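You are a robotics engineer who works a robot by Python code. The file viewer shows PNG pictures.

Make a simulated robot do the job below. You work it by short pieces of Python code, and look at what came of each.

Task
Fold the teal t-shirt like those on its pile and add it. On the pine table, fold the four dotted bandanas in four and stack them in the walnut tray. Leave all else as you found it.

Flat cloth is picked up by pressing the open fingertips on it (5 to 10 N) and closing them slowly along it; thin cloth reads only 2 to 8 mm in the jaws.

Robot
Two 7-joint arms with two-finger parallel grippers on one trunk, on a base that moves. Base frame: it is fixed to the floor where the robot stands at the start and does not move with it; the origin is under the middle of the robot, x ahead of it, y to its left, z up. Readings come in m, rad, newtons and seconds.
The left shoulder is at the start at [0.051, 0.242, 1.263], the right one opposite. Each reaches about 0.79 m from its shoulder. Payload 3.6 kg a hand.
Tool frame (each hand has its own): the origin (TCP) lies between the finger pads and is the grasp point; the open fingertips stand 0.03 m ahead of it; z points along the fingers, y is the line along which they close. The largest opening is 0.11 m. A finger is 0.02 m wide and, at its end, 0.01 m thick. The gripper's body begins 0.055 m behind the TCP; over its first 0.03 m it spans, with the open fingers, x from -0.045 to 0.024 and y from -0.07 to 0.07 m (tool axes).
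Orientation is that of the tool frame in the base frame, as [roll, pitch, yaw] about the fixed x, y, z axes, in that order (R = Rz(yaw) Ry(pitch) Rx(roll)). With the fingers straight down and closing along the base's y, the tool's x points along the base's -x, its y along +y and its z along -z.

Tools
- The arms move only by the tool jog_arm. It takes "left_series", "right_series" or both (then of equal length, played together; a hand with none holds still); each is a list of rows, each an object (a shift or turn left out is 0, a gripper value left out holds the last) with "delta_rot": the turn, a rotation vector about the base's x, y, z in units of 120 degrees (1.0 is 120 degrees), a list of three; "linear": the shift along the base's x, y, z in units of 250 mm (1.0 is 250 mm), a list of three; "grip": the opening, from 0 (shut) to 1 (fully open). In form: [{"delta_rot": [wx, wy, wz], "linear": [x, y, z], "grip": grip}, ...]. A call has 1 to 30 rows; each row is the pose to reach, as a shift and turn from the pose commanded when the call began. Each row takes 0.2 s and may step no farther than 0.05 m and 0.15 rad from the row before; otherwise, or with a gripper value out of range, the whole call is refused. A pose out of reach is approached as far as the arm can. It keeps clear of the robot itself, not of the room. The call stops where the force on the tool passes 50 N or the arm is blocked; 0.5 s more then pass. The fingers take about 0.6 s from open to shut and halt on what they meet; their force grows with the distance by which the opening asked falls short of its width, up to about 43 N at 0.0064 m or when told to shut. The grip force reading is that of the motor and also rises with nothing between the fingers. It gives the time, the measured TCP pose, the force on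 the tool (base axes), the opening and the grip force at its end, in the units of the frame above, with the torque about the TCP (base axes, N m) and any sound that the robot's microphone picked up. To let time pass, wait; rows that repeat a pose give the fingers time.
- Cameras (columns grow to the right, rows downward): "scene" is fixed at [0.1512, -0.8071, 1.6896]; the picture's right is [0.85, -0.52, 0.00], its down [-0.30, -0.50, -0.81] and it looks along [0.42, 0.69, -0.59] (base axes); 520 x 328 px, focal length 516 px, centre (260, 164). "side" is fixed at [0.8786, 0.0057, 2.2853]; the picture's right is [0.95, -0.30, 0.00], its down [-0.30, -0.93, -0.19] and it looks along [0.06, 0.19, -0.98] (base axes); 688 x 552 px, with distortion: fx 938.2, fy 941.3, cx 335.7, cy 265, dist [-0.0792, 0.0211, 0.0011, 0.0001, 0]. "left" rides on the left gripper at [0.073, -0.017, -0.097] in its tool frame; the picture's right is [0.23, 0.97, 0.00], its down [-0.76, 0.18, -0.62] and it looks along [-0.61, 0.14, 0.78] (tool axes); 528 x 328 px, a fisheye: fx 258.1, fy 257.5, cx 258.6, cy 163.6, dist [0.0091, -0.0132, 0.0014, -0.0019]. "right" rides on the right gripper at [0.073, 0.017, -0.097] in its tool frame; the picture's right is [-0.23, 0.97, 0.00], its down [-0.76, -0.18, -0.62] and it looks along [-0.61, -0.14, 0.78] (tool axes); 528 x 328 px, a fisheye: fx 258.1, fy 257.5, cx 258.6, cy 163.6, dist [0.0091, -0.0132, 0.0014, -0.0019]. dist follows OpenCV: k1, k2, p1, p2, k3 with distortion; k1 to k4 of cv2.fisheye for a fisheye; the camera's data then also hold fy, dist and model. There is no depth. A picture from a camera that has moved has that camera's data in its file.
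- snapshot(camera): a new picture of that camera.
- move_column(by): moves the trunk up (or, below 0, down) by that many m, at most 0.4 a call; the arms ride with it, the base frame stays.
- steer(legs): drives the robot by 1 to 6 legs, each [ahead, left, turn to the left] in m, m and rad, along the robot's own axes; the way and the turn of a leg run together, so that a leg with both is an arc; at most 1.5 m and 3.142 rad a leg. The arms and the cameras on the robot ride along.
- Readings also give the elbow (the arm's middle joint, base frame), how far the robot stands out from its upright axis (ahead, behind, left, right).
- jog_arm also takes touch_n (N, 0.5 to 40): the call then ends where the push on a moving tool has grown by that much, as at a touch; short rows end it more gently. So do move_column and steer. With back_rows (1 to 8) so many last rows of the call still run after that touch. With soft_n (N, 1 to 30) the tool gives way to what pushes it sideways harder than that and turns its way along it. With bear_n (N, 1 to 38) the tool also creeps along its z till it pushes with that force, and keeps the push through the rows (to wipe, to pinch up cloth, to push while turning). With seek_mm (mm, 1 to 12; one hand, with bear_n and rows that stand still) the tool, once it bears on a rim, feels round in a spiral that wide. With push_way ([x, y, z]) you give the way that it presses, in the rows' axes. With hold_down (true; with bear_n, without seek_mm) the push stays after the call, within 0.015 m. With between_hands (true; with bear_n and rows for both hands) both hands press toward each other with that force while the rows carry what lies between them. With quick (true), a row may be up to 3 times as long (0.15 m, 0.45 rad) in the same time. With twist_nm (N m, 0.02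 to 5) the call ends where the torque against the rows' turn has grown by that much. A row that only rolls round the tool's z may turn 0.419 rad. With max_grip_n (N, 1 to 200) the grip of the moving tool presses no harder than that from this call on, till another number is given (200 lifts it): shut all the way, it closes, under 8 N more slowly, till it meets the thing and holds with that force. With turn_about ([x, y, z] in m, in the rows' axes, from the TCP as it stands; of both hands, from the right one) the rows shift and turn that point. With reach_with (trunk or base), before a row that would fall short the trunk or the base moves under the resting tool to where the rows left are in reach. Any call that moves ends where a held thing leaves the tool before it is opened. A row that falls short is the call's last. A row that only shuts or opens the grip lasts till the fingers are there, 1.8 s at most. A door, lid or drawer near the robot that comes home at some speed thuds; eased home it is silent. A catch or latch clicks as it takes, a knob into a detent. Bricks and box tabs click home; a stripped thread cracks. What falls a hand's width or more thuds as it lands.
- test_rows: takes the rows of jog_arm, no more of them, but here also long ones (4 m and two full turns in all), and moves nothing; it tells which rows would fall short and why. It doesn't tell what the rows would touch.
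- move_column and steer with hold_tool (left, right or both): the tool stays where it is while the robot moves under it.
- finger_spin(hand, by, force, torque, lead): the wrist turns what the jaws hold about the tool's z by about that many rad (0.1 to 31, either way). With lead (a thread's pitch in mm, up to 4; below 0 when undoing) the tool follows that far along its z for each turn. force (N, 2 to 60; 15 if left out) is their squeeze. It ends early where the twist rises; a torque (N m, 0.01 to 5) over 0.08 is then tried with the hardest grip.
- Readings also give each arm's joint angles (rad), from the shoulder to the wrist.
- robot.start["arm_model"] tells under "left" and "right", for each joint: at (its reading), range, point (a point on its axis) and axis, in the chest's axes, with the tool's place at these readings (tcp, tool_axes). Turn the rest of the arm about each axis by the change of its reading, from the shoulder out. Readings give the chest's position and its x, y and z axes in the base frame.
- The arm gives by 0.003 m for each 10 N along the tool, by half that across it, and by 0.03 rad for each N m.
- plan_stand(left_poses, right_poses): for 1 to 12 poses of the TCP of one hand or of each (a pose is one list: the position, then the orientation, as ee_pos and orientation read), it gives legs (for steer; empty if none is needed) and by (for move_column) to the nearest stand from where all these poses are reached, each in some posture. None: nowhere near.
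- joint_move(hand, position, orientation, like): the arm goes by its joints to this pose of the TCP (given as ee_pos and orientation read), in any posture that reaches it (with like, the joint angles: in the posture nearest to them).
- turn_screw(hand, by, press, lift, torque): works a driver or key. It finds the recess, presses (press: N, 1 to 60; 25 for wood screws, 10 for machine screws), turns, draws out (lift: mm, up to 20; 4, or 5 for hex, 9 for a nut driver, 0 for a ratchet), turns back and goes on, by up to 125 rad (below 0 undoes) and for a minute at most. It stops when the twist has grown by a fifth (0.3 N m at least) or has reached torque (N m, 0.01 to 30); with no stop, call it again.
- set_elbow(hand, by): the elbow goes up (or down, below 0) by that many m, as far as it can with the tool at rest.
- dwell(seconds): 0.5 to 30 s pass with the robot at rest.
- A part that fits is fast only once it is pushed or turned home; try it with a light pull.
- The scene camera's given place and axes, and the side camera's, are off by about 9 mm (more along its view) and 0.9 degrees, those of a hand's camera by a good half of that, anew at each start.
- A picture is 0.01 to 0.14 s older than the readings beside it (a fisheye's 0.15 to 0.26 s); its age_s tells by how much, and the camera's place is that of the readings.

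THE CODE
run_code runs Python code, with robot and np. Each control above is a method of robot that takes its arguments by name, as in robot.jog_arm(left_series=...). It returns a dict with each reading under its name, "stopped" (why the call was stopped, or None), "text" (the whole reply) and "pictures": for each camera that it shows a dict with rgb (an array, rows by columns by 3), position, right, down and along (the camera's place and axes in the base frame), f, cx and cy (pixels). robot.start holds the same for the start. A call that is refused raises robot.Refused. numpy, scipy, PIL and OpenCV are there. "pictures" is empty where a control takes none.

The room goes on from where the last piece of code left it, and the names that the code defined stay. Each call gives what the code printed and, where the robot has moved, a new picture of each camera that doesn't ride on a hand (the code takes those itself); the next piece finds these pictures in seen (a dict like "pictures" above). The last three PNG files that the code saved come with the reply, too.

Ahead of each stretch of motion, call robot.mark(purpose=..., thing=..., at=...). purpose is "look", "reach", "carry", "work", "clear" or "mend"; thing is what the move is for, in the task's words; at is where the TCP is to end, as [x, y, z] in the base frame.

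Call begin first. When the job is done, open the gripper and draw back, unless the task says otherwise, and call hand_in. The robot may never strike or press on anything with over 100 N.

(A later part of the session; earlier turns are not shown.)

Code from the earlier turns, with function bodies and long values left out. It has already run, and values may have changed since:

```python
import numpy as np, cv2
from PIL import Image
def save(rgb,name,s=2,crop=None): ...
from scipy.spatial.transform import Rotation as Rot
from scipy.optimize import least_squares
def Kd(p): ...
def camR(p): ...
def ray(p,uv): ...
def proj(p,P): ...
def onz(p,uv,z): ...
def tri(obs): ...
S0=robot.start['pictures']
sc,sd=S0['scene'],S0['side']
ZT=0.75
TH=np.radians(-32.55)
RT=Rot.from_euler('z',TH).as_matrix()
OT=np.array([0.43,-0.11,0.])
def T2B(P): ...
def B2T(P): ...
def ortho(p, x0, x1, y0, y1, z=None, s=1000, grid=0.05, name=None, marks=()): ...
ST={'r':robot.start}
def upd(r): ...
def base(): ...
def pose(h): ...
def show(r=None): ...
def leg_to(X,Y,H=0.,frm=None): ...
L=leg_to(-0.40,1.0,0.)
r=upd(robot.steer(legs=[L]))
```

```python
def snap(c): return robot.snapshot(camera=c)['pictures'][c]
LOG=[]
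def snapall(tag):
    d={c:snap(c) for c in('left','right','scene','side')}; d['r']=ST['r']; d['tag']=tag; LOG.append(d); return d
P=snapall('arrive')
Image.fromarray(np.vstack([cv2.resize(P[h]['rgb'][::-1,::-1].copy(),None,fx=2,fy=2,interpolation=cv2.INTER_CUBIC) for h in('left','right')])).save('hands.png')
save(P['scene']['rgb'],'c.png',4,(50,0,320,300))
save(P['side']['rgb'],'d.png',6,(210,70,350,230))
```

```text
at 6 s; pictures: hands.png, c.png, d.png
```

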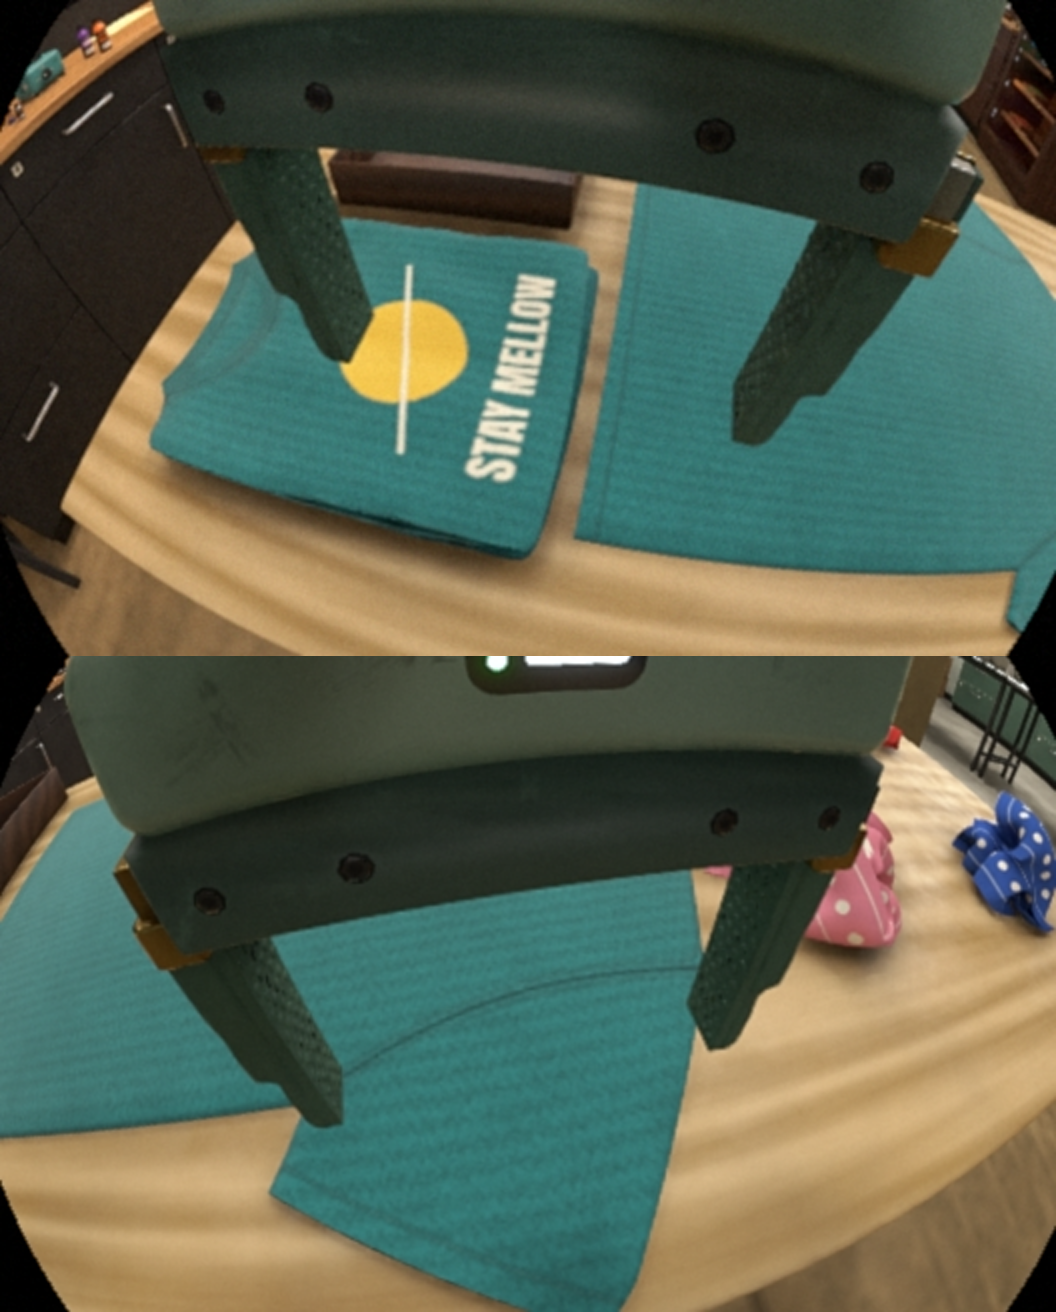

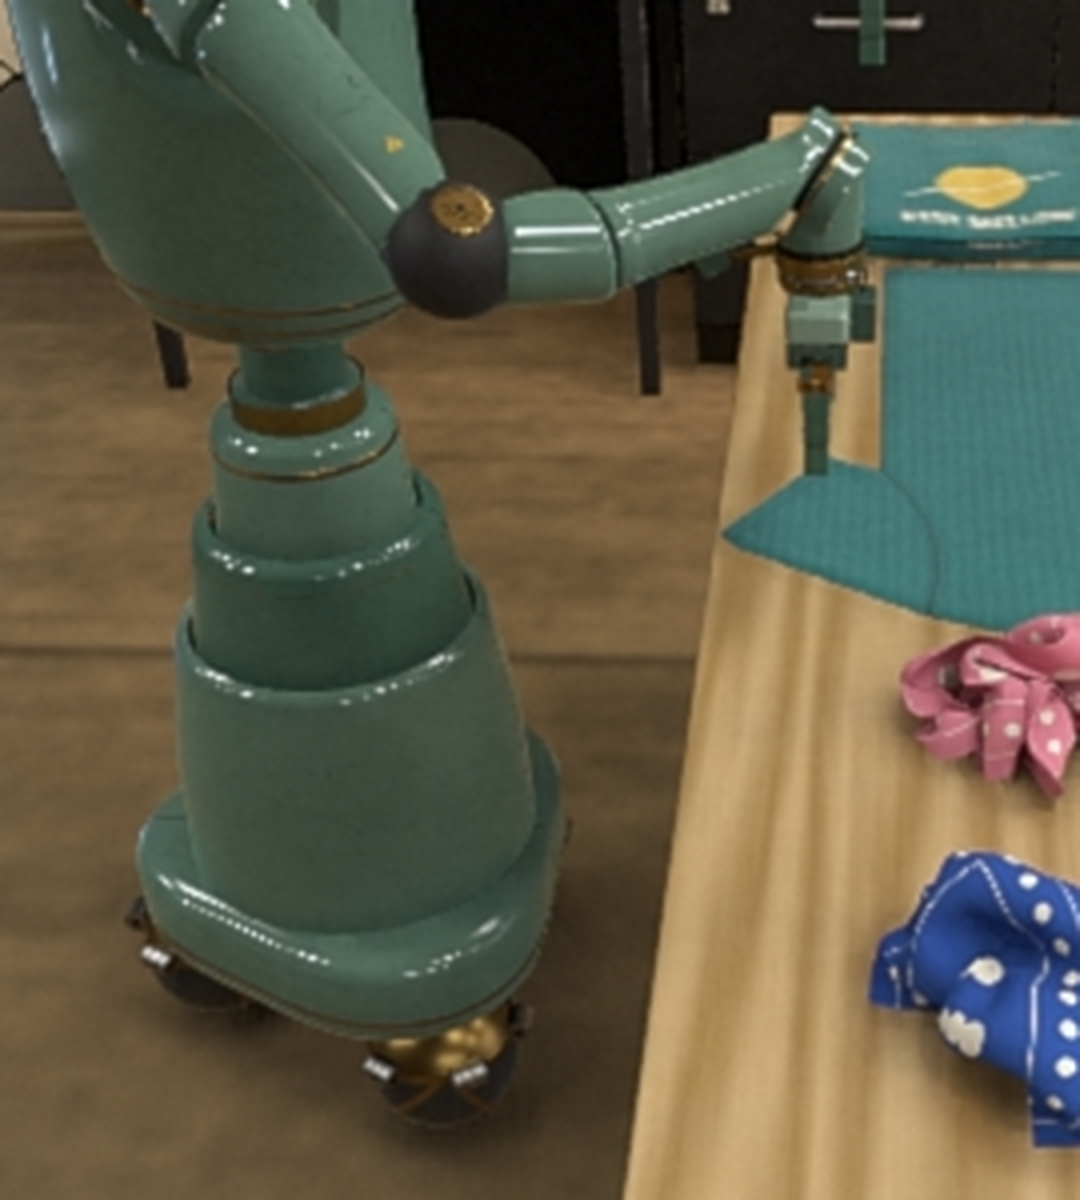

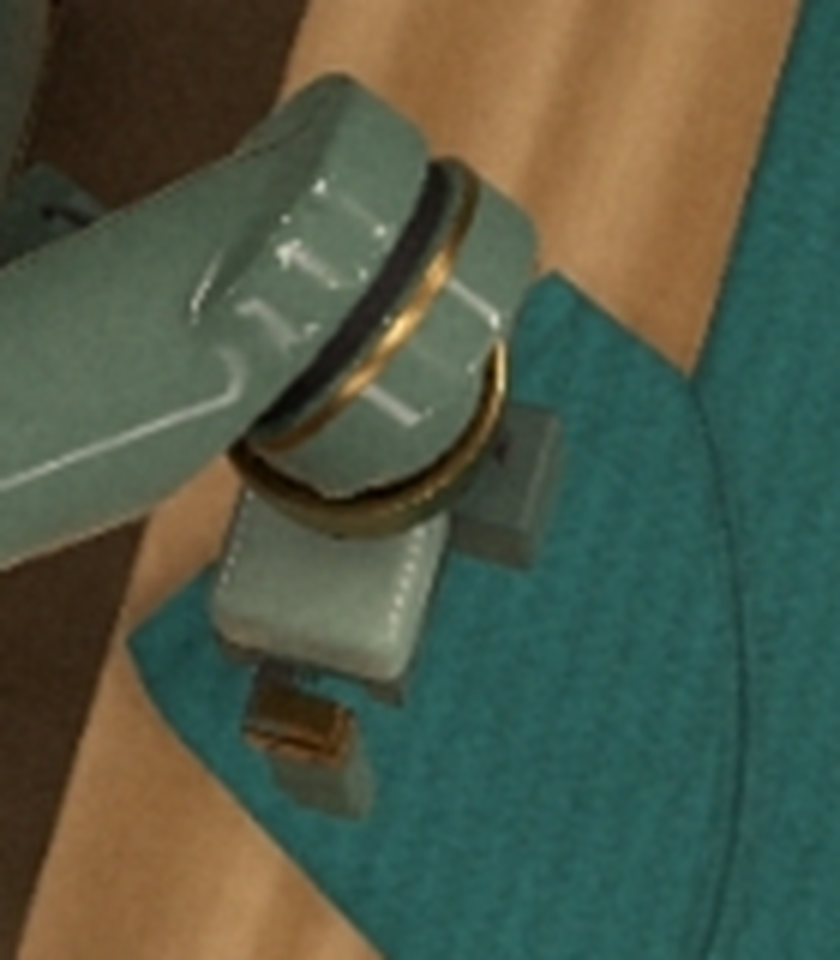

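```python
def unrot(u,v,s=2): return np.array([527-((u+.5)/s-.5),327-((v+.5)/s-.5)])
for n,(c,uv) in dict(A_r=('right',unrot(271,536)),A_l=('left',unrot(1006,620)),B_l=('left',unrot(1014,570)),C_l=('left',unrot(575,538)),D_r=('right',unrot(700,311)),E_l=('left',unrot(62,508)),A_sd=('side',(303,115)),B_sd=('side',(326,134)),D_sd=('side',(312,269)),A_sc=('scene',(257,113.7)),B_sc=('scene',(270,116.7)),C_sc=('scene',(271,67.3)),E_sc=('scene',(242.3,28.7))).items():
    print(n,B2T(onz(P[c],uv,ZT))[0].round(3))
pr,Rr=pose('right')
for sgn in(-1,1):
    tip=T2B(pr+Rr@np.array([0,sgn*0.06,0.03]))
    print('tip',(proj(P['scene'],tip)[0]+.5-(50,0))*4,(proj(P['side'],tip)[0]+.5-(210,70))*6,(np.array([527.5,327.5])-proj(P['right'],tip)[0])*2+(0,656))
# pile: sun centre and text
print(B2T(tri([(P['left'],unrot(404,350)),(P['scene'],(295,45.5))])[0]))
a=ortho(P['left'],0,.6,1.1,1.75,z=0.78,s=1200); b=ortho(P['scene'],0,.6,1.1,1.75,z=0.78,s=1200)
Image.fromarray(np.hstack([a,b])).save('o1.png')
b=base()
im=cv2.resize(P['scene']['rgb'],None,fx=3,fy=3,interpolation=cv2.INTER_CUBIC)
for dx in (0,0.1,0.15,0.2):
    pts=proj(P['scene'],T2B([[b[0]+dx,b[1],z] for z in np.arange(0.55,1.3,0.1)]))*3+1
    for q in pts: cv2.circle(im,(int(q[0]),int(q[1])),3,(255,0,0),-1)
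Image.fromarray(im[:700,100:900]).save('c.png')
```

```text
A_r [0.133 0.872 0.75 ]
A_l [0.129 0.778 0.75 ]
B_l [0.184 0.759 0.75 ]
C_l [0.188 1.237 0.75 ]
D_r [0.233 0.574 0.75 ]
E_l [0.034 1.761 0.75 ]
A_sd [0.115 0.873 0.75 ]
B_sd [0.162 0.85  0.75 ]
D_sd [0.201 0.616 0.75 ]
A_sc [0.094 0.871 0.75 ]
B_sc [0.14  0.851 0.75 ]
C_sc [0.142 1.256 0.75 ]
E_sc [0.    1.687 0.75 ]
tip [840.21175143 433.38707876] [297.38458936 822.08279632] [ 725.1762297  1016.86129817]
tip [845.21413923 361.39850016] [428.9559677  390.99010816] [ 333.51032614 1094.17758437]
[0.26640279 1.3959421  0.80721238]
at 6 s; pictures: o1.png, c.png
```

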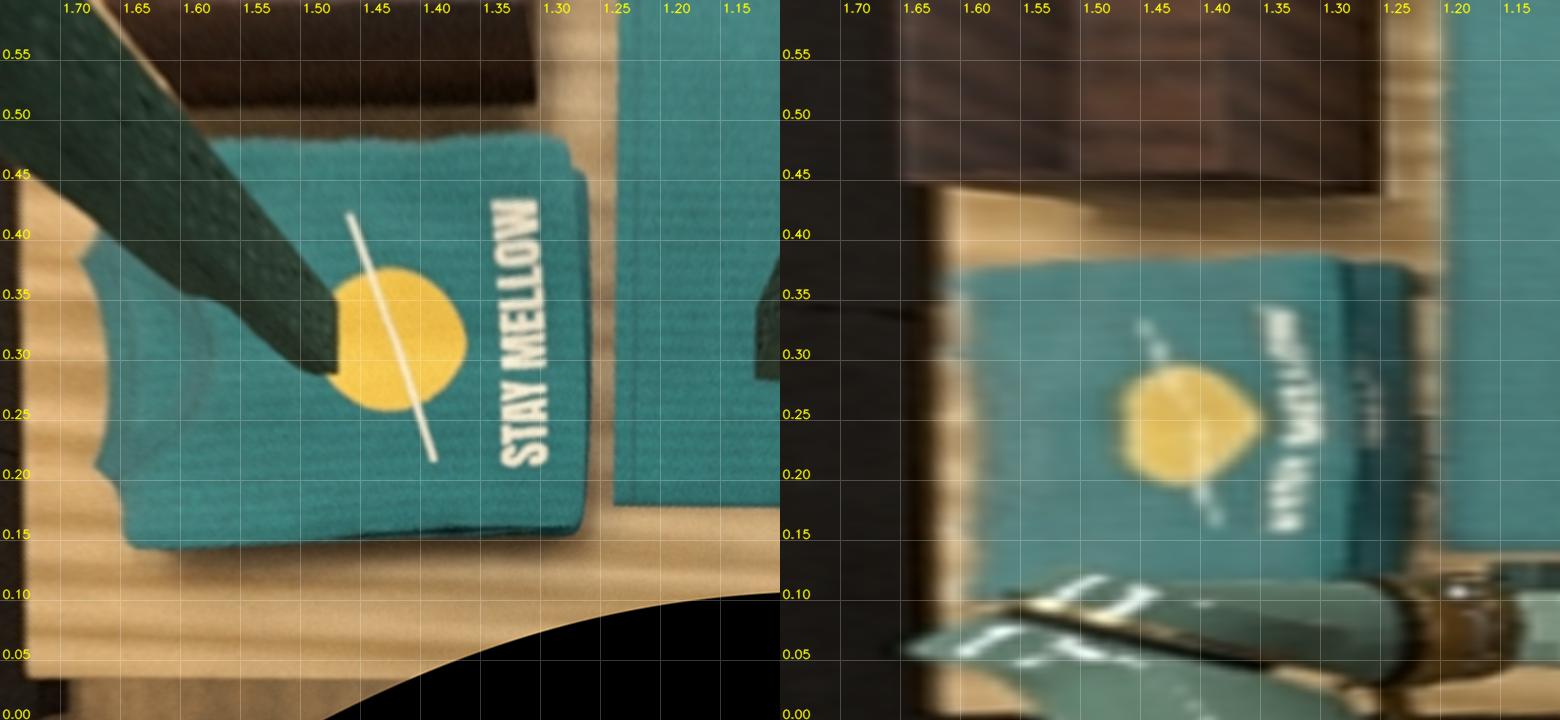

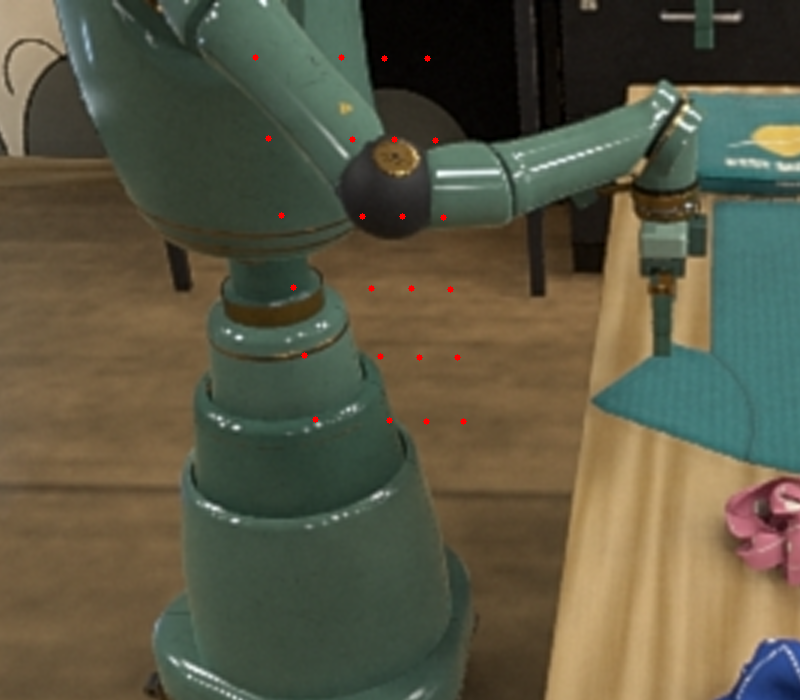

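```python
def corr(p,x):
    q=dict(p); R=camR(p); q['position']=np.array(p['position'])+x[3:6]@R
    R2=Rot.from_rotvec(x[:3]).as_matrix()@R; q['right'],q['down'],q['along']=R2; return q
CAMS=['scene','side','left','right']
# (camname, picture, pointname, uv)
OBS=[('right',P['right'],'A',unrot(271,536)),('left',P['left'],'A',unrot(1006,620)),('left',P['left'],'B',unrot(1014,570)),('left',P['left'],'C',unrot(575,538)),('right',P['right'],'D',unrot(700,311)),('left',P['left'],'E',unrot(62,508)),
('side',sd,'A',(302,115)),('side',sd,'B',(326,133.5)),('side',sd,'D',(312,269)),('scene',sc,'A',(257,113.7)),('scene',sc,'B',(270,116.7)),('scene',sc,'C',(271,67.3)),('scene',sc,'E',(242.3,28.7)),('scene',sc,'D',(283,153.5)),
('scene',sc,'F',(230.3,133.4)),('side',sd,'F',(231,177)),('left',S0['left'],'F',(322.2,216.8)),
('scene',sc,'G',(462,136.7)),('side',sd,'G',(680,296.5)),('scene',sc,'H',(427.3,116)),('side',sd,'H',(648,204.5)),('scene',sc,'I',(378.7,165.3)),('side',sd,'I',(475.5,351)),('scene',sc,'J',(414,119)),('side',sd,'J',(617,209)),
('scene',P['scene'],'K',(205.5,308)),('right',S0['right'],'K',(412,-4))]
OBS=OBS[:-2]
pl0=np.array(robot.start['left_ee_pos']);Rl0=Rot.from_euler('xyz',robot.start['left_orientation']).as_matrix()
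# known 3D points (base frame): fingertips
FIX=[('scene',P['scene'],T2B(pr+Rr@np.array([0,-0.06,0.03])),(50+817/4-.5,472/4-.5)),
('side',P['side'],T2B(pr+Rr@np.array([0,-0.06,0.03])),(210+332/6-.5,70+800/6-.5)),
('scene',sc,pl0+Rl0@np.array([0,-0.06,0.03]),(518/3-.5,408/3-.5)),('scene',sc,pl0+Rl0@np.array([0,0.06,0.03]),(462/3-.5,345/3-.5)),
('side',sd,pl0+Rl0@np.array([0,-0.06,0.03]),(114/2-.5,750/2-.5))]
for c,p,X,uv in FIX: print(c,proj(p,X).round(1),np.round(uv,1))
def bundle(zprior=None):
    names=sorted({o[2] for o in OBS})
    x0=np.r_[np.zeros(24),0.8,np.concatenate([onz([o for o in OBS if o[2]==n][0][1],[o for o in OBS if o[2]==n][0][3],.8)[0,:2] for n in names])]
    def res(x):
        out=[]
        for i,c in enumerate(CAMS):
            k=1 if i<2 else .6
            out+=list(x[6*i:6*i+3]/(0.012*k))+list(x[6*i+3:6*i+6]/(np.array([.007,.007,.014])*k))
        if zprior: out.append((x[24]-zprior)/.002)
        for c,p,n,uv in OBS:
            i=CAMS.index(c);j=names.index(n); out+=list((proj(corr(p,x[6*i:6*i+6]),[x[25+2*j],x[26+2*j],x[24]])[0]-uv)/(1.0 if i<2 else 2))
        for c,p,X,uv in FIX:
            i=CAMS.index(c); out+=list((proj(corr(p,x[6*i:6*i+6]),X)[0]-uv)/2.)
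        return np.array(out)
    s=least_squares(res,x0,loss='soft_l1'); x=s.x
    print('z',x[24],'cost',s.cost); print(x[:24].reshape(4,6).round(4)); print(res(x)[24:].round(1))
    for j,n in enumerate(names): print(n,B2T([x[25+2*j],x[26+2*j],x[24]]).round(3))
    return {c:x[6*i:6*i+6] for i,c in enumerate(CAMS)},x[24]
CAL,zz=bundle()
```

```text
scene [[259.6 107.8]] [253.8 117.5]
side [[259.1 206.5]] [264.8 202.8]
scene [[179.  126.8]] [172.2 135.5]
scene [[160.3 105.9]] [153.5 114.5]
side [[ 47.7 384.1]] [ 56.5 374.5]
z 0.8018455504089202 cost 6.296787905069825
[[-0.0183 -0.0107  0.0003  0.0017  0.0011 -0.002 ]
 [ 0.0035  0.0036  0.0018 -0.0015  0.0024 -0.0137]
 [-0.0056 -0.0013  0.0009  0.0009 -0.0073  0.0012]
 [ 0.0025  0.0021  0.002  -0.0029  0.0028 -0.005 ]]
[-0.1 -0.2  0.5 -0.2 -0.3 -0.1 -0.   0.2 -0.3  0.6  0.  -0.3  0.3  0.2
 -0.  -0.1 -0.  -0.2 -0.2  0.1  0.2  0.1 -0.2  0.   0.4 -0.4 -0.3 -0.2
 -0.2  0.   0.2 -0.   0.1 -0.6  0.2  0.1 -0.1 -0.1 -0.4 -0.2  0.2  0.1
  0.1  0.4 -0.  -0.1  0.2 -0.3 -0.1  0.  -0.1 -0.2 -0.3 -0.4  0.3  0.2
  0.4  0.2 -0.6  1.3]
A [0.115 0.846 0.802]
B [0.162 0.826 0.802]
C [0.165 1.238 0.802]
D [0.2   0.598 0.802]
E [0.031 1.687 0.802]
F [0.03  0.712 0.802]
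G [0.791 0.709 0.802]
H [0.71  0.846 0.802]
I [0.488 0.537 0.802]
J [0.66  0.825 0.802]
at 6 s; pictures: none, as the robot has not moved
```

```python
ZT=0.801
def C(d,c): return corr(d[c],CAL[c])
X,e=tri([(C(P,'left'),unrot(404,350)),(C(P,'scene'),(295,45.5))]);print(B2T(X),e)
for a,b in (((409,265),((240*8+600)/8-.5,(80+266)/8-.5)),((400,453),((240*8+290)/8-.5,(80+311)/8-.5)),((151,436),(240+182/8-.5,10+168/8-.5)),((527,556),(240+203/8-.5,10+392/8-.5))):
    X,e=tri([(C(P,'left'),unrot(*a)),(C(P,'scene'),b)]);print(B2T(X).round(3),e)
a=ortho(C(P,'left'),0,.6,1.1,1.75,z=0.84,s=1200); b=ortho(corr(sc,CAL['scene']),0,.6,1.1,1.75,z=0.84,s=1200)
Image.fromarray(np.hstack([a,b])).save('o1.png')
ortho(corr(sc,CAL['scene']),-.05,.85,-.05,1.8,s=850,grid=.1,name='o2.png');
b=base()
im=cv2.resize(P['scene']['rgb'],None,fx=3,fy=3,interpolation=cv2.INTER_CUBIC)
for dx in (0,0.1,0.15,0.2):
    pts=proj(C(P,'scene'),T2B([[b[0]+dx,b[1],z] for z in np.arange(0.4,1.3,0.1)]))*3+1
    for q in pts: cv2.circle(im,(int(q[0]),int(q[1])),3,(255,0,0),-1)
Image.fromarray(im[:700,100:700]).save('c.png')
```

```text
[0.26952222 1.3933205  0.83488593] [array([0. , 0.5]), array([-0.1,  0.1])]
[0.356 1.423 0.837] [array([0. , 0.3]), array([-0.1,  0.1])]
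[0.187 1.366 0.833] [array([ 0. , -0.1]), array([ 0., -0.])]
[0.13  1.58  0.833] [array([ 0.4, -2.3]), array([ 0.8, -0.3])]
[0.14  1.265 0.828] [array([-0.1,  0.4]), array([-0.1,  0. ])]
at 6 s; pictures: o1.png, o2.png, c.png
```

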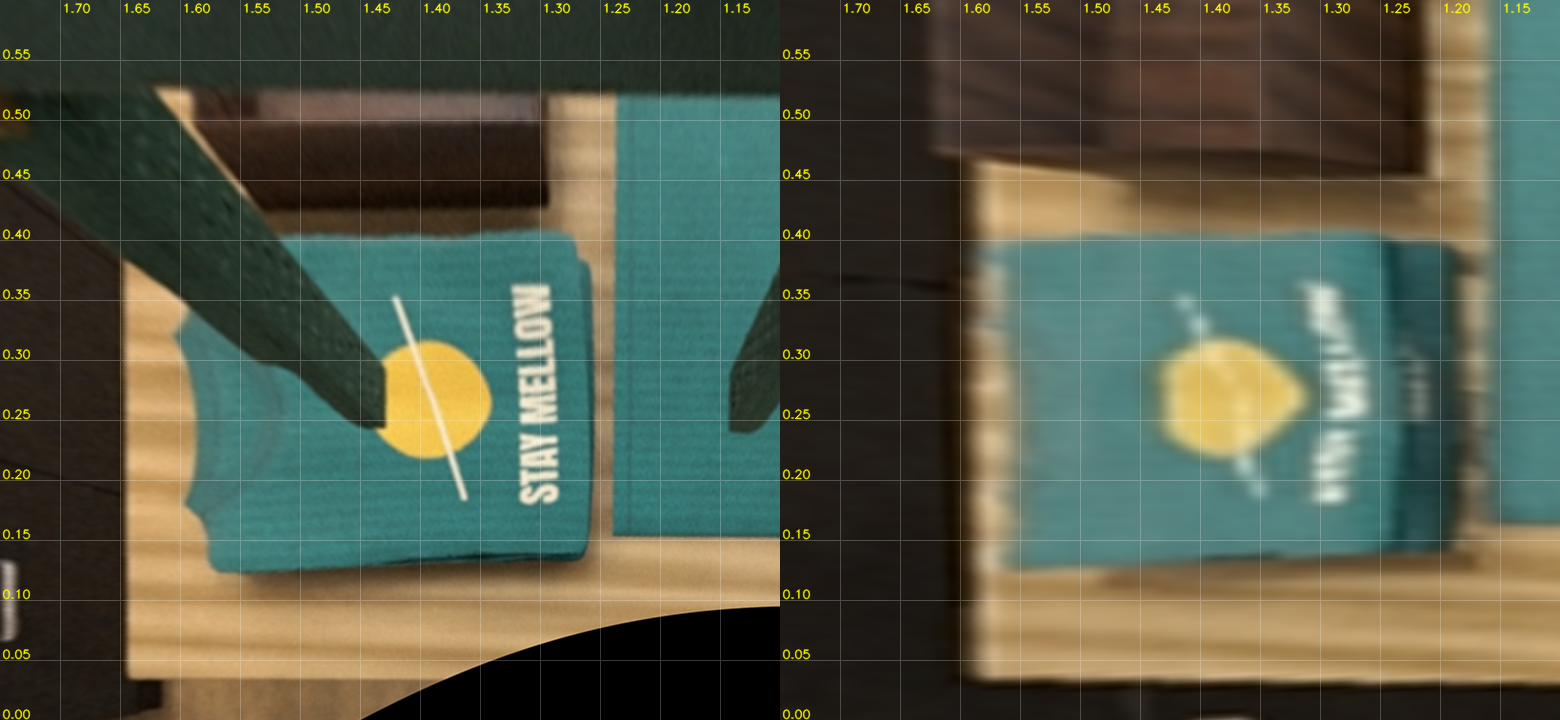

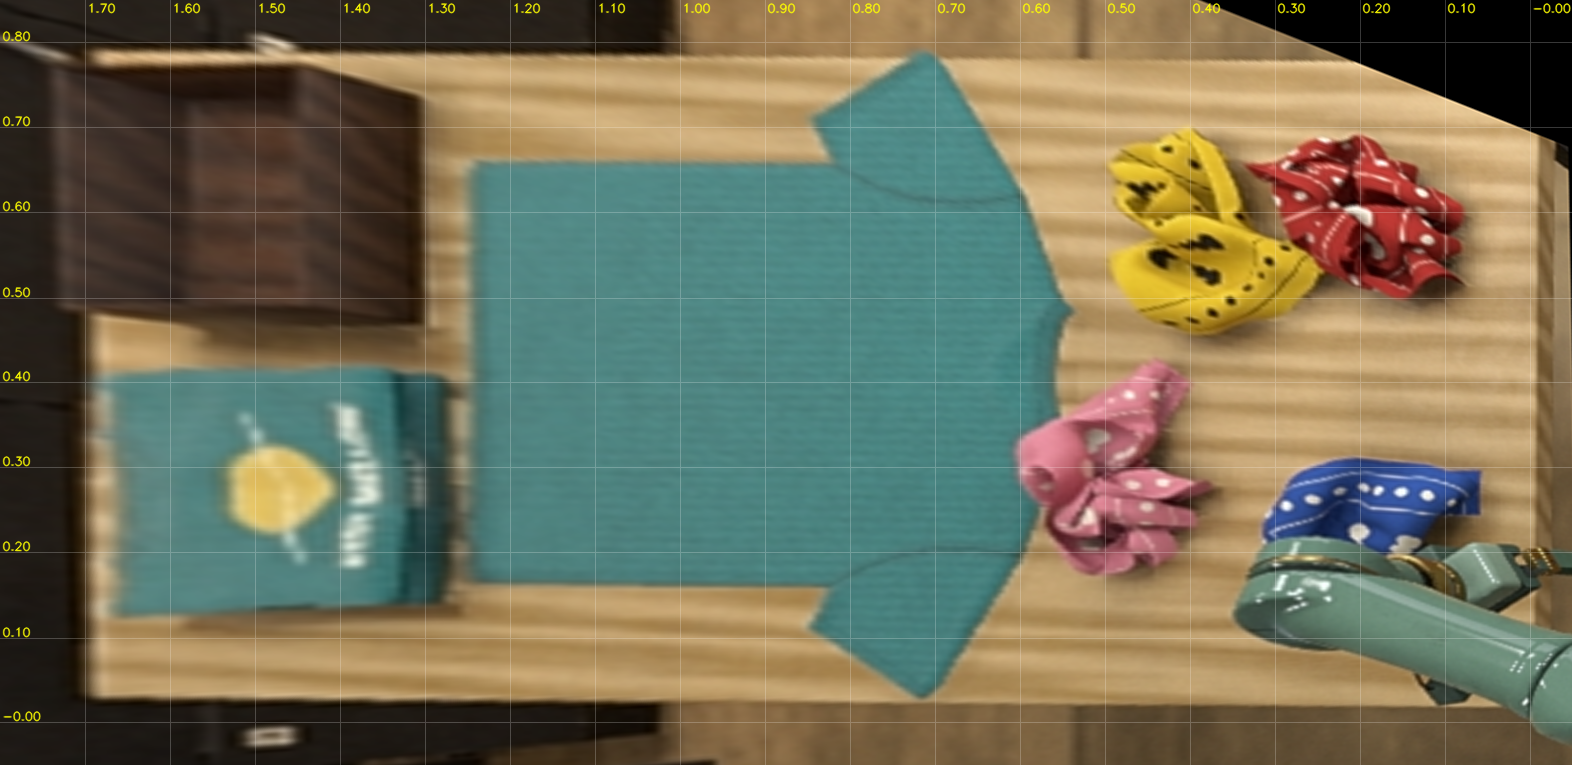

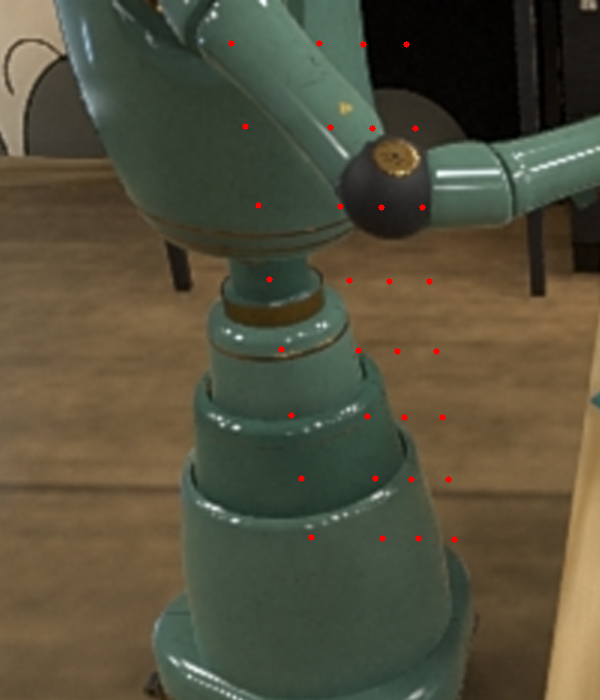

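```python
from scipy.interpolate import PchipInterpolator
from scipy.spatial.transform import Slerp
D0=np.diag([-1.,1,-1])
def ori(yaw=0,fx=0,fy=0):
    # yaw about vertical (deg); fingers lean toward +X by fx, toward +Y by fy (deg)
    return Rot.from_rotvec(np.radians([fy,-fx,0])).as_matrix()@Rot.from_euler('z',yaw,degrees=True).as_matrix()@D0
GR={'left':1.0,'right':1.0}
def W(p=None,R=None,g=None,tip=None): return dict(p=p,R=R,g=g,tip=tip)
def build(paths,v=0.2,w=0.6,n=None,hold=0,ease=True,gv=0.25):
    data={};m=max(len(x) for x in paths.values()); seg=np.zeros(m)
    for h,ws in paths.items():
        p,R=pose(h); Ps=[p];Rs=[R];Gs=[GR[h]]
        for k in range(m):
            q=ws[min(k,len(ws)-1)]
            Rk=Rs[-1] if q['R'] is None else q['R']
            pk=np.array(q['tip'],float)-0.03*Rk[:,2] if q['tip'] is not None else (Ps[-1] if q['p'] is None else np.array(q['p'],float))
            Ps.append(pk);Rs.append(Rk);Gs.append(Gs[-1] if q['g'] is None else q['g'])
            seg[k]=max(seg[k],np.linalg.norm(Ps[-1]-Ps[-2])/v,Rot.from_matrix(Rs[-1]@Rs[-2].T).magnitude()/w,abs(Gs[-1]-Gs[-2])*.2/gv,0.02)
        data[h]=(np.array(Ps),Rs,np.array(Gs))
    t=np.r_[0,np.cumsum(seg)]
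    N=n or max(1,int(np.ceil(t[-1]/0.2))+(1 if ease else 0))
    while True:
        u=np.arange(1,N+1)/N
        if ease and N>3:
            wv=np.ones(N); wv[0]=wv[-1]=.45; wv[1]=wv[-2]=.85 if N>5 else 1; u=np.cumsum(wv)/wv.sum()
        tt=np.clip(u*t[-1],0,t[-1]); out={};ok=True
        for h,(Ps,Rs,Gs) in data.items():
            pp=PchipInterpolator(t,Ps)(tt); rr=Slerp(t,Rot.from_matrix(Rs))(tt); gg=np.interp(tt,t,Gs)
            st=np.linalg.norm(np.diff(np.vstack([Ps[0],pp]),axis=0),axis=1).max()
            al=Rot.concatenate([Rot.from_matrix(Rs[0][None]),rr]); sr=(al[1:]*al[:-1].inv()).magnitude().max()
            if st>0.049 or sr>0.147: ok=False
            out[h]=(pp,rr,gg)
        if ok: break
        N+=1
    if hold:
        out={h:(np.vstack([pp]+[pp[-1:]]*hold),Rot.concatenate([rr]+[rr[-1:]]*hold),np.r_[gg,[gg[-1]]*hold]) for h,(pp,rr,gg) in out.items()}
    return out
def torows(h,pp,rr,gg,ref=None):
    p0,R0=ref or pose(h); rows=[]
    for p,r_,g in zip(pp,rr,gg):
        rv=RT@Rot.from_matrix(r_.as_matrix()@R0.T).as_rotvec()
        rows.append({'linear':((RT@(p-p0))/.25).tolist(),'delta_rot':(rv/np.radians(120)).tolist(),'grip':float(np.clip(g,0,1))})
    return rows
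def go(left=None,right=None,v=0.2,w=0.6,n=None,hold=0,ease=True,gv=0.25,test=False,quiet=False,check=True,**kw):
    paths={h:(x if isinstance(x,list) else [x]) for h,x in(('left',left),('right',right)) if x is not None}
    out=build(paths,v,w,n,hold,ease,gv); N=len(next(iter(out.values()))[0]); ref={h:pose(h) for h in out}
    for i in range(0,N,30):
        args={h+'_series':torows(h,pp[i:i+30],rr[i:i+30],gg[i:i+30],ref[h]) for h,(pp,rr,gg) in out.items()}
        if test or (check and i==0):
            if N>30:
                idx=np.unique(np.linspace(0,N-1,30).round().astype(int)); targs={h+'_series':torows(h,pp[idx],rr[idx],gg[idx],ref[h]) for h,(pp,rr,gg) in out.items()}
            else: targs=args
            tx=robot.test_rows(**targs)['text']
            if test: print(N,'rows:',tx); return tx
            if 'short' in tx and 'no row' not in tx.lower(): raise RuntimeError('%d rows: '%N+tx)
        r=upd(robot.jog_arm(**args,**kw))
        for h,(pp,rr,gg) in out.items():
            j=min(i+30,N)-1; GR[h]=float(gg[j]); ref[h]=(pp[j],rr[j].as_matrix())
        if r['stopped']: break
    if not quiet: show()
    for line in r['text'].split('\n'):
        if ':' not in line or line.split(':')[0] not in r: print('  #',line)
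    return r
def mark(p,t,at): robot.mark(purpose=p,thing=t,at=T2B(at).tolist())
mark('reach','teal t-shirt',[0.178,1.195,0.85])
r=upd(robot.move_column(by=-0.10,hold_tool='right')); show()
go(left=W([0.179,1.195,0.865],ori(),.5),right=W([0.07,0.732,0.865],ori(),.5),test=True)
```

```text
t 7.9 stop: None base [-0.39   0.996 -0.004] chestz 1.1655
  l [0.1453 1.2585 0.9615] z [ 0. -0. -1.] y [ 0.01  1.   -0.  ] F [ 0.  -0.2  0.2] gap 0.1099 gf 0.1 elb [-0.08  1.44  1.14] q [1.61, 0.82, -1.41, 1.62, 2.14, -2.0, 1.44]
  r [0.1077 0.7228 0.9222] z [ 0. -0. -1.] y [ 0.01  1.   -0.  ] F [-0.1  0.1  0. ] gap 0.1099 gf 0.1 elb [-0.11  0.54  1.06] q [1.22, 0.84, -1.02, 1.78, 2.04, -2.22, 1.6]
5 rows: every row is in reach
at 8 s; pictures: scene, side
```

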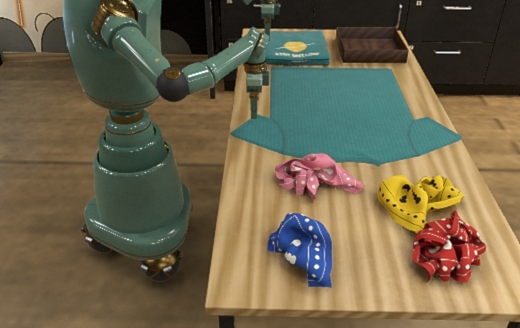

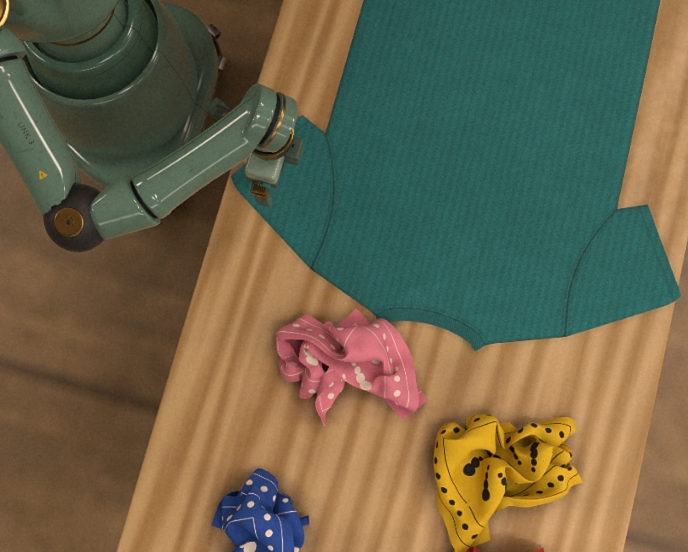

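```python
def hands(name='hands.png',s=1.5,marks=None,tag=''):
    d=snapall(tag); ims=[]
    for h in('left','right'):
        im=cv2.resize(d[h]['rgb'][::-1,::-1].copy(),None,fx=s,fy=s,interpolation=cv2.INTER_CUBIC)
        for m in (marks or {}).get(h,[]):
            q=(np.array([527.5,327.5])-proj(C(d,h),T2B(m))[0])*s; cv2.circle(im,(int(q[0]),int(q[1])),4,(255,0,255),1,cv2.LINE_AA)
        ims.append(im)
    Image.fromarray(np.hstack(ims)).save(name); return d
def foot(h,z=None):
    p,R=pose(h); g=ST['r'][h+'_finger_gap']/2; z=ZT if z is None else z
    out=[]
    for sy in(-1,1):
        for sx in(-1,1):
            q=p+R@np.array([sx*.01,sy*g,.03]); q=q+R[:,2]*(z-q[2])/R[2,2]; out.append(q)
    return out
go(left=W([0.179,1.195,0.855],ori(),.5),right=W([0.07,0.732,0.855],ori(),.5))
P=hands(marks={h:foot(h) for h in('left','right')})
```

```text
t 9.4 stop: None base [-0.39   0.996 -0.004] chestz 1.1654
  l [0.1786 1.1951 0.8535] z [-0. -0. -1.] y [ 0.  1. -0.] F [ 0.2 -0.1  0.3] gap 0.0551 gf 0.1 elb [-0.04  1.38  1.08] q [1.41, 0.56, -1.42, 1.35, 1.87, -1.79, 1.34]
  r [0.0701 0.7323 0.8547] z [ 0. -0. -1.] y [ 0.  1. -0.] F [ 0.1 -0.3  0.5] gap 0.0551 gf 0.1 elb [-0.14  0.53  1.03] q [1.02, 0.87, -1.02, 1.88, 1.83, -2.05, 1.56]
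at 9 s; pictures: scene, side, hands.png
```

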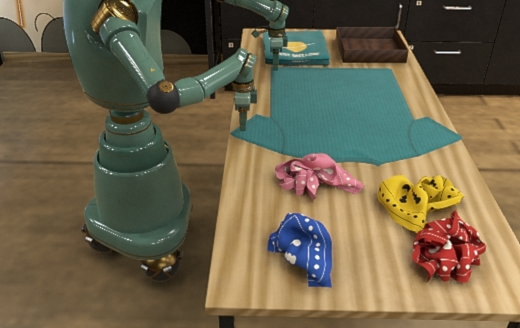

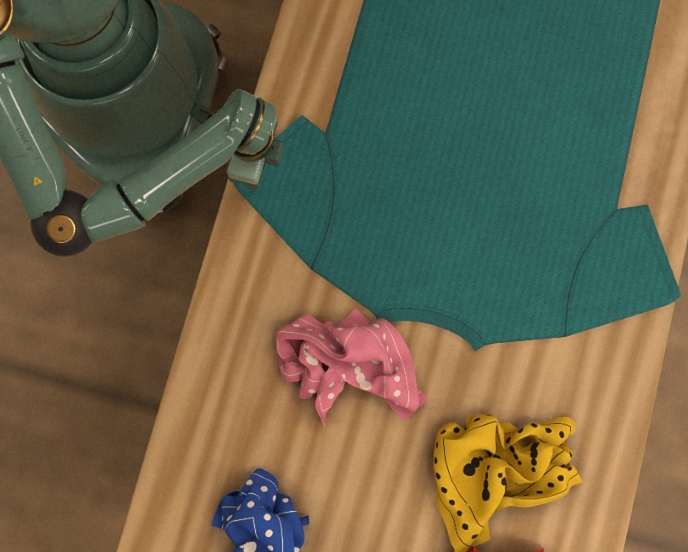

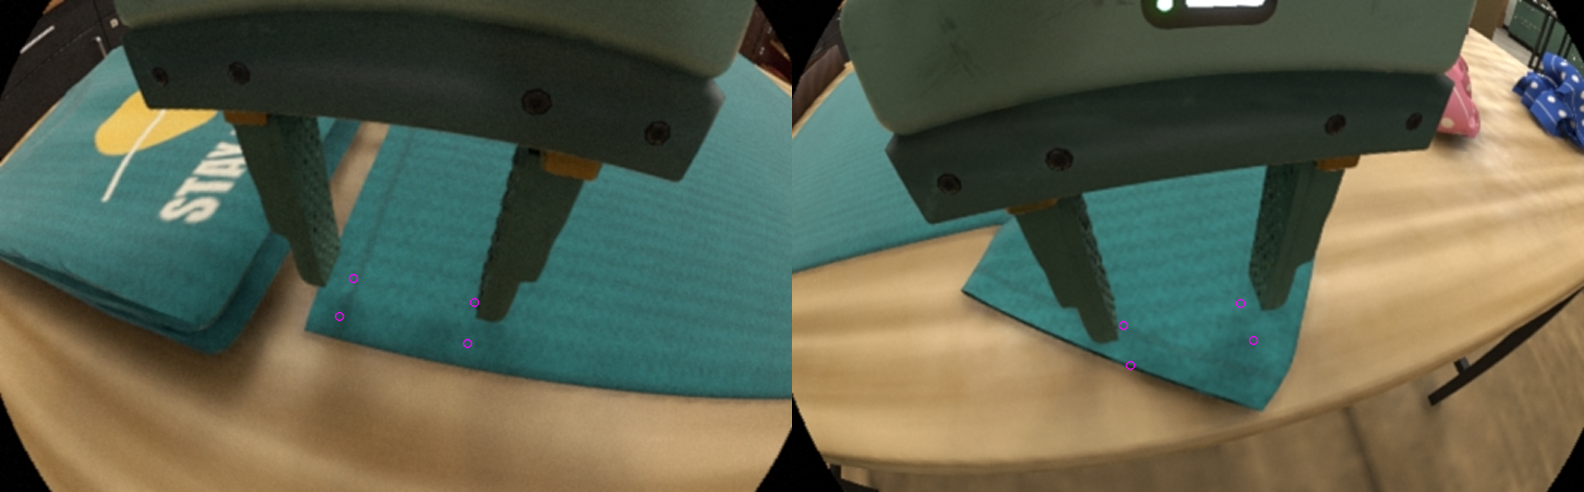

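```python
go(left=W([0.177,1.195,0.841]),right=W([0.07,0.726,0.841]),n=1,quiet=True)
r=go(left=W(),right=W(),n=5,bear_n=7); print(r['text'])
```

```text
t 11.3 stop: None base [-0.39   0.996 -0.004] chestz 1.1656
  l [0.1777 1.1953 0.8325] z [ 0. -0. -1.] y [ 0.  1. -0.] F [-1.4  1.   7.2] gap 0.0551 gf 0.2 elb [-0.05  1.37  1.07] q [1.37, 0.55, -1.42, 1.32, 1.82, -1.74, 1.3]
  r [0.0699 0.7262 0.8341] z [ 0.01  0.   -1.  ] y [0. 1. 0.] F [ 0.1 -0.3  6.2] gap 0.0551 gf 0.0 elb [-0.14  0.53  1.02] q [0.97, 0.86, -1.01, 1.85, 1.76, -2.0, 1.49]
time_s: 11.3
left_ee_pos: [1.2229, 0.8019, 0.8325]
left_orientation: [-3.14, 0.002, 2.573]
left_contact_force: [-0.6, 1.6, 7.2]
left_mean force: [0.07, 0.17, 1.09]
left_moment: [0.13, -0.05, 0.01]
left_finger_gap: 0.0551
left_gripper_force: 0.2
left_joint angles: [1.372, 0.548, -1.421, 1.318, 1.815, -1.74, 1.304]
left_elbow: [1.13, 1.0731, 1.0652]
right_ee_pos: [0.8796, 0.4645, 0.8341]
right_orientation: [3.141, 0.005, 2.571]
right_contact_force: [-0.1, -0.3, 6.2]
right_mean force: [-0.2, -0.01, 2.0]
right_moment: [0.06, -0.03, 0.01]
right_finger_gap: 0.0551
right_gripper_force: 0.0
right_joint angles: [0.97, 0.864, -1.011, 1.848, 1.756, -1.995, 1.487]
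right_elbow: [0.594, 0.4159, 1.02]
left joints allow a turn about the tool's z of: [4.363, -1.745]
right joints allow a turn about the tool's z of: [1.571, -4.538]
trunk travel left (down, up): [-0.277, 0.486]
robot x, y, heading: [0.6368, 0.9395, -0.572]
stands out: [0.62, 0.32, 0.45, 0.54]
chest position: [0.6851, 0.9082, 1.1656]
chest axes: [[0.8282, -0.535, -0.1668], [0.5426, 0.84, 0.0], [0.1401, -0.0905, 0.986]]
at 11 s; pictures: scene, side
```

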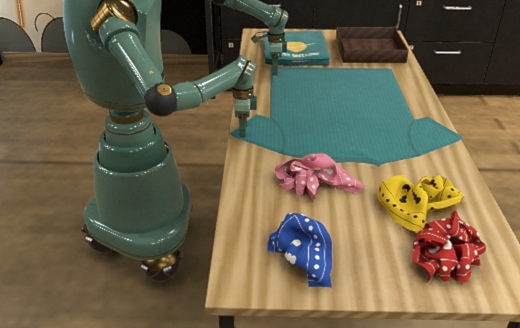

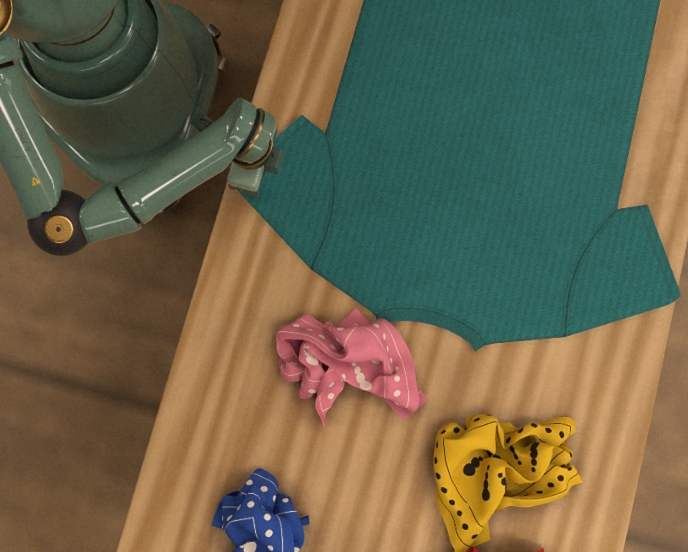

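```python
mark('reach','teal t-shirt',[0.177,1.171,0.833])
pl=pose('left')[0]
r=go(left=W(pl+[0,-0.024,0],g=0),right=W(g=0),n=8,ease=False,hold=2,bear_n=7)
P=hands()
```

```text
t 13.9 stop: None base [-0.39   0.996 -0.004] chestz 1.1653
  l [0.178  1.1712 0.8327] z [-0.  0. -1.] y [-0.  1.  0.] F [-0.7  0.7  5.8] gap 0.0033 gf 43.2 elb [-0.04  1.36  1.07] q [1.38, 0.49, -1.43, 1.29, 1.82, -1.76, 1.35]
  r [0.0701 0.7267 0.8341] z [-0.    0.01 -1.  ] y [0.   1.   0.01] F [-0.8  1.1  5.9] gap 0.0063 gf 5.1 elb [-0.14  0.53  1.02] q [0.97, 0.86, -1.01, 1.84, 1.77, -2.0, 1.48]
at 14 s; pictures: scene, side, hands.png
```

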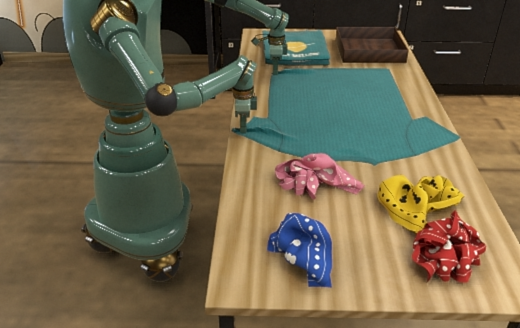

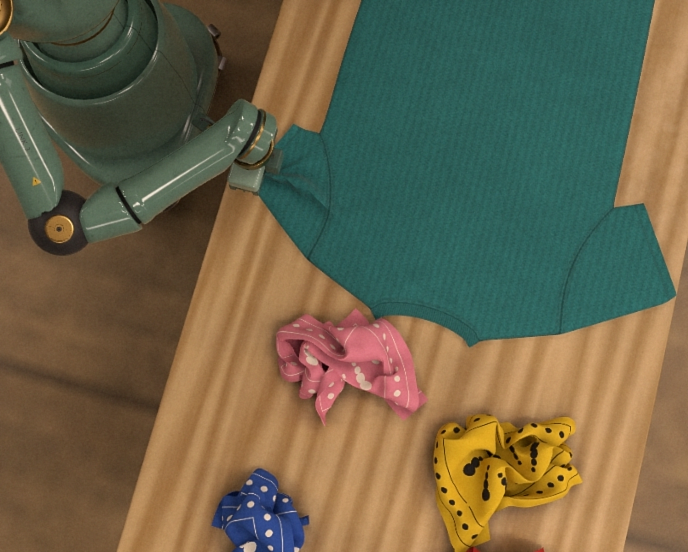

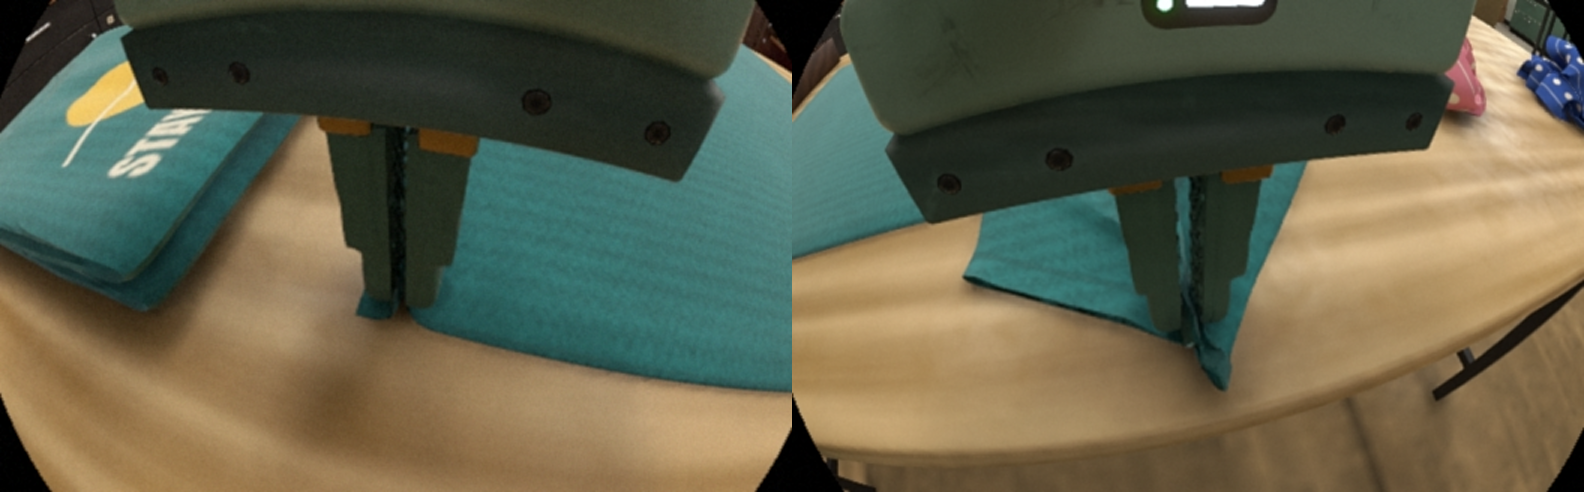

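```python
pl=pose('left')[0];pr=pose('right')[0]
mark('work','teal t-shirt',pr+[-.152,0,.03])
go(left=[W(pl+[-.01,0,.015]),W(pl+[-.152,0.002,.025])],right=[W(pr+[-.01,0,.015]),W(pr+[-.150,0,.03])],v=0.12)
P=hands()
def top(d,name='o1.png',x0=-.1,x1=.8,y0=.4,y1=1.7,s=900,z=None,grid=.05,marks=()):
    a=ortho(C(d,'side'),x0,x1,y0,y1,s=s,z=z,grid=grid,marks=marks); b=ortho(C(d,'scene'),x0,x1,y0,y1,s=s,z=z,grid=grid,marks=marks)
    m=ortho(dict(C(d,'side'),rgb=np.full_like(d['side']['rgb'],255)),x0,x1,y0,y1,s=s,z=z,grid=0)[...,:1]>250
    Image.fromarray(np.where(m,a,b)).save(name)
top(P)
```

```text
t 16.1 stop: None base [-0.39   0.996 -0.004] chestz 1.165
  l [0.0261 1.1731 0.855 ] z [-0. -0. -1.] y [-0.  1. -0.] F [-0.1 -0.2  0. ] gap 0.0033 gf 42.8 elb [-0.09  1.44  1.08] q [1.38, 0.79, -1.54, 2.05, 1.81, -1.79, 1.83]
  r [-0.0802  0.7261  0.8612] z [-0. -0. -1.] y [ 0.  1. -0.] F [ 0.4 -0.1  0.1] gap 0.0043 gf 43.1 elb [-0.22  0.47  1.06] q [0.85, 1.2, -1.08, 2.45, 1.74, -1.92, 1.79]
at 16 s; pictures: scene, side, hands.png, o1.png
```

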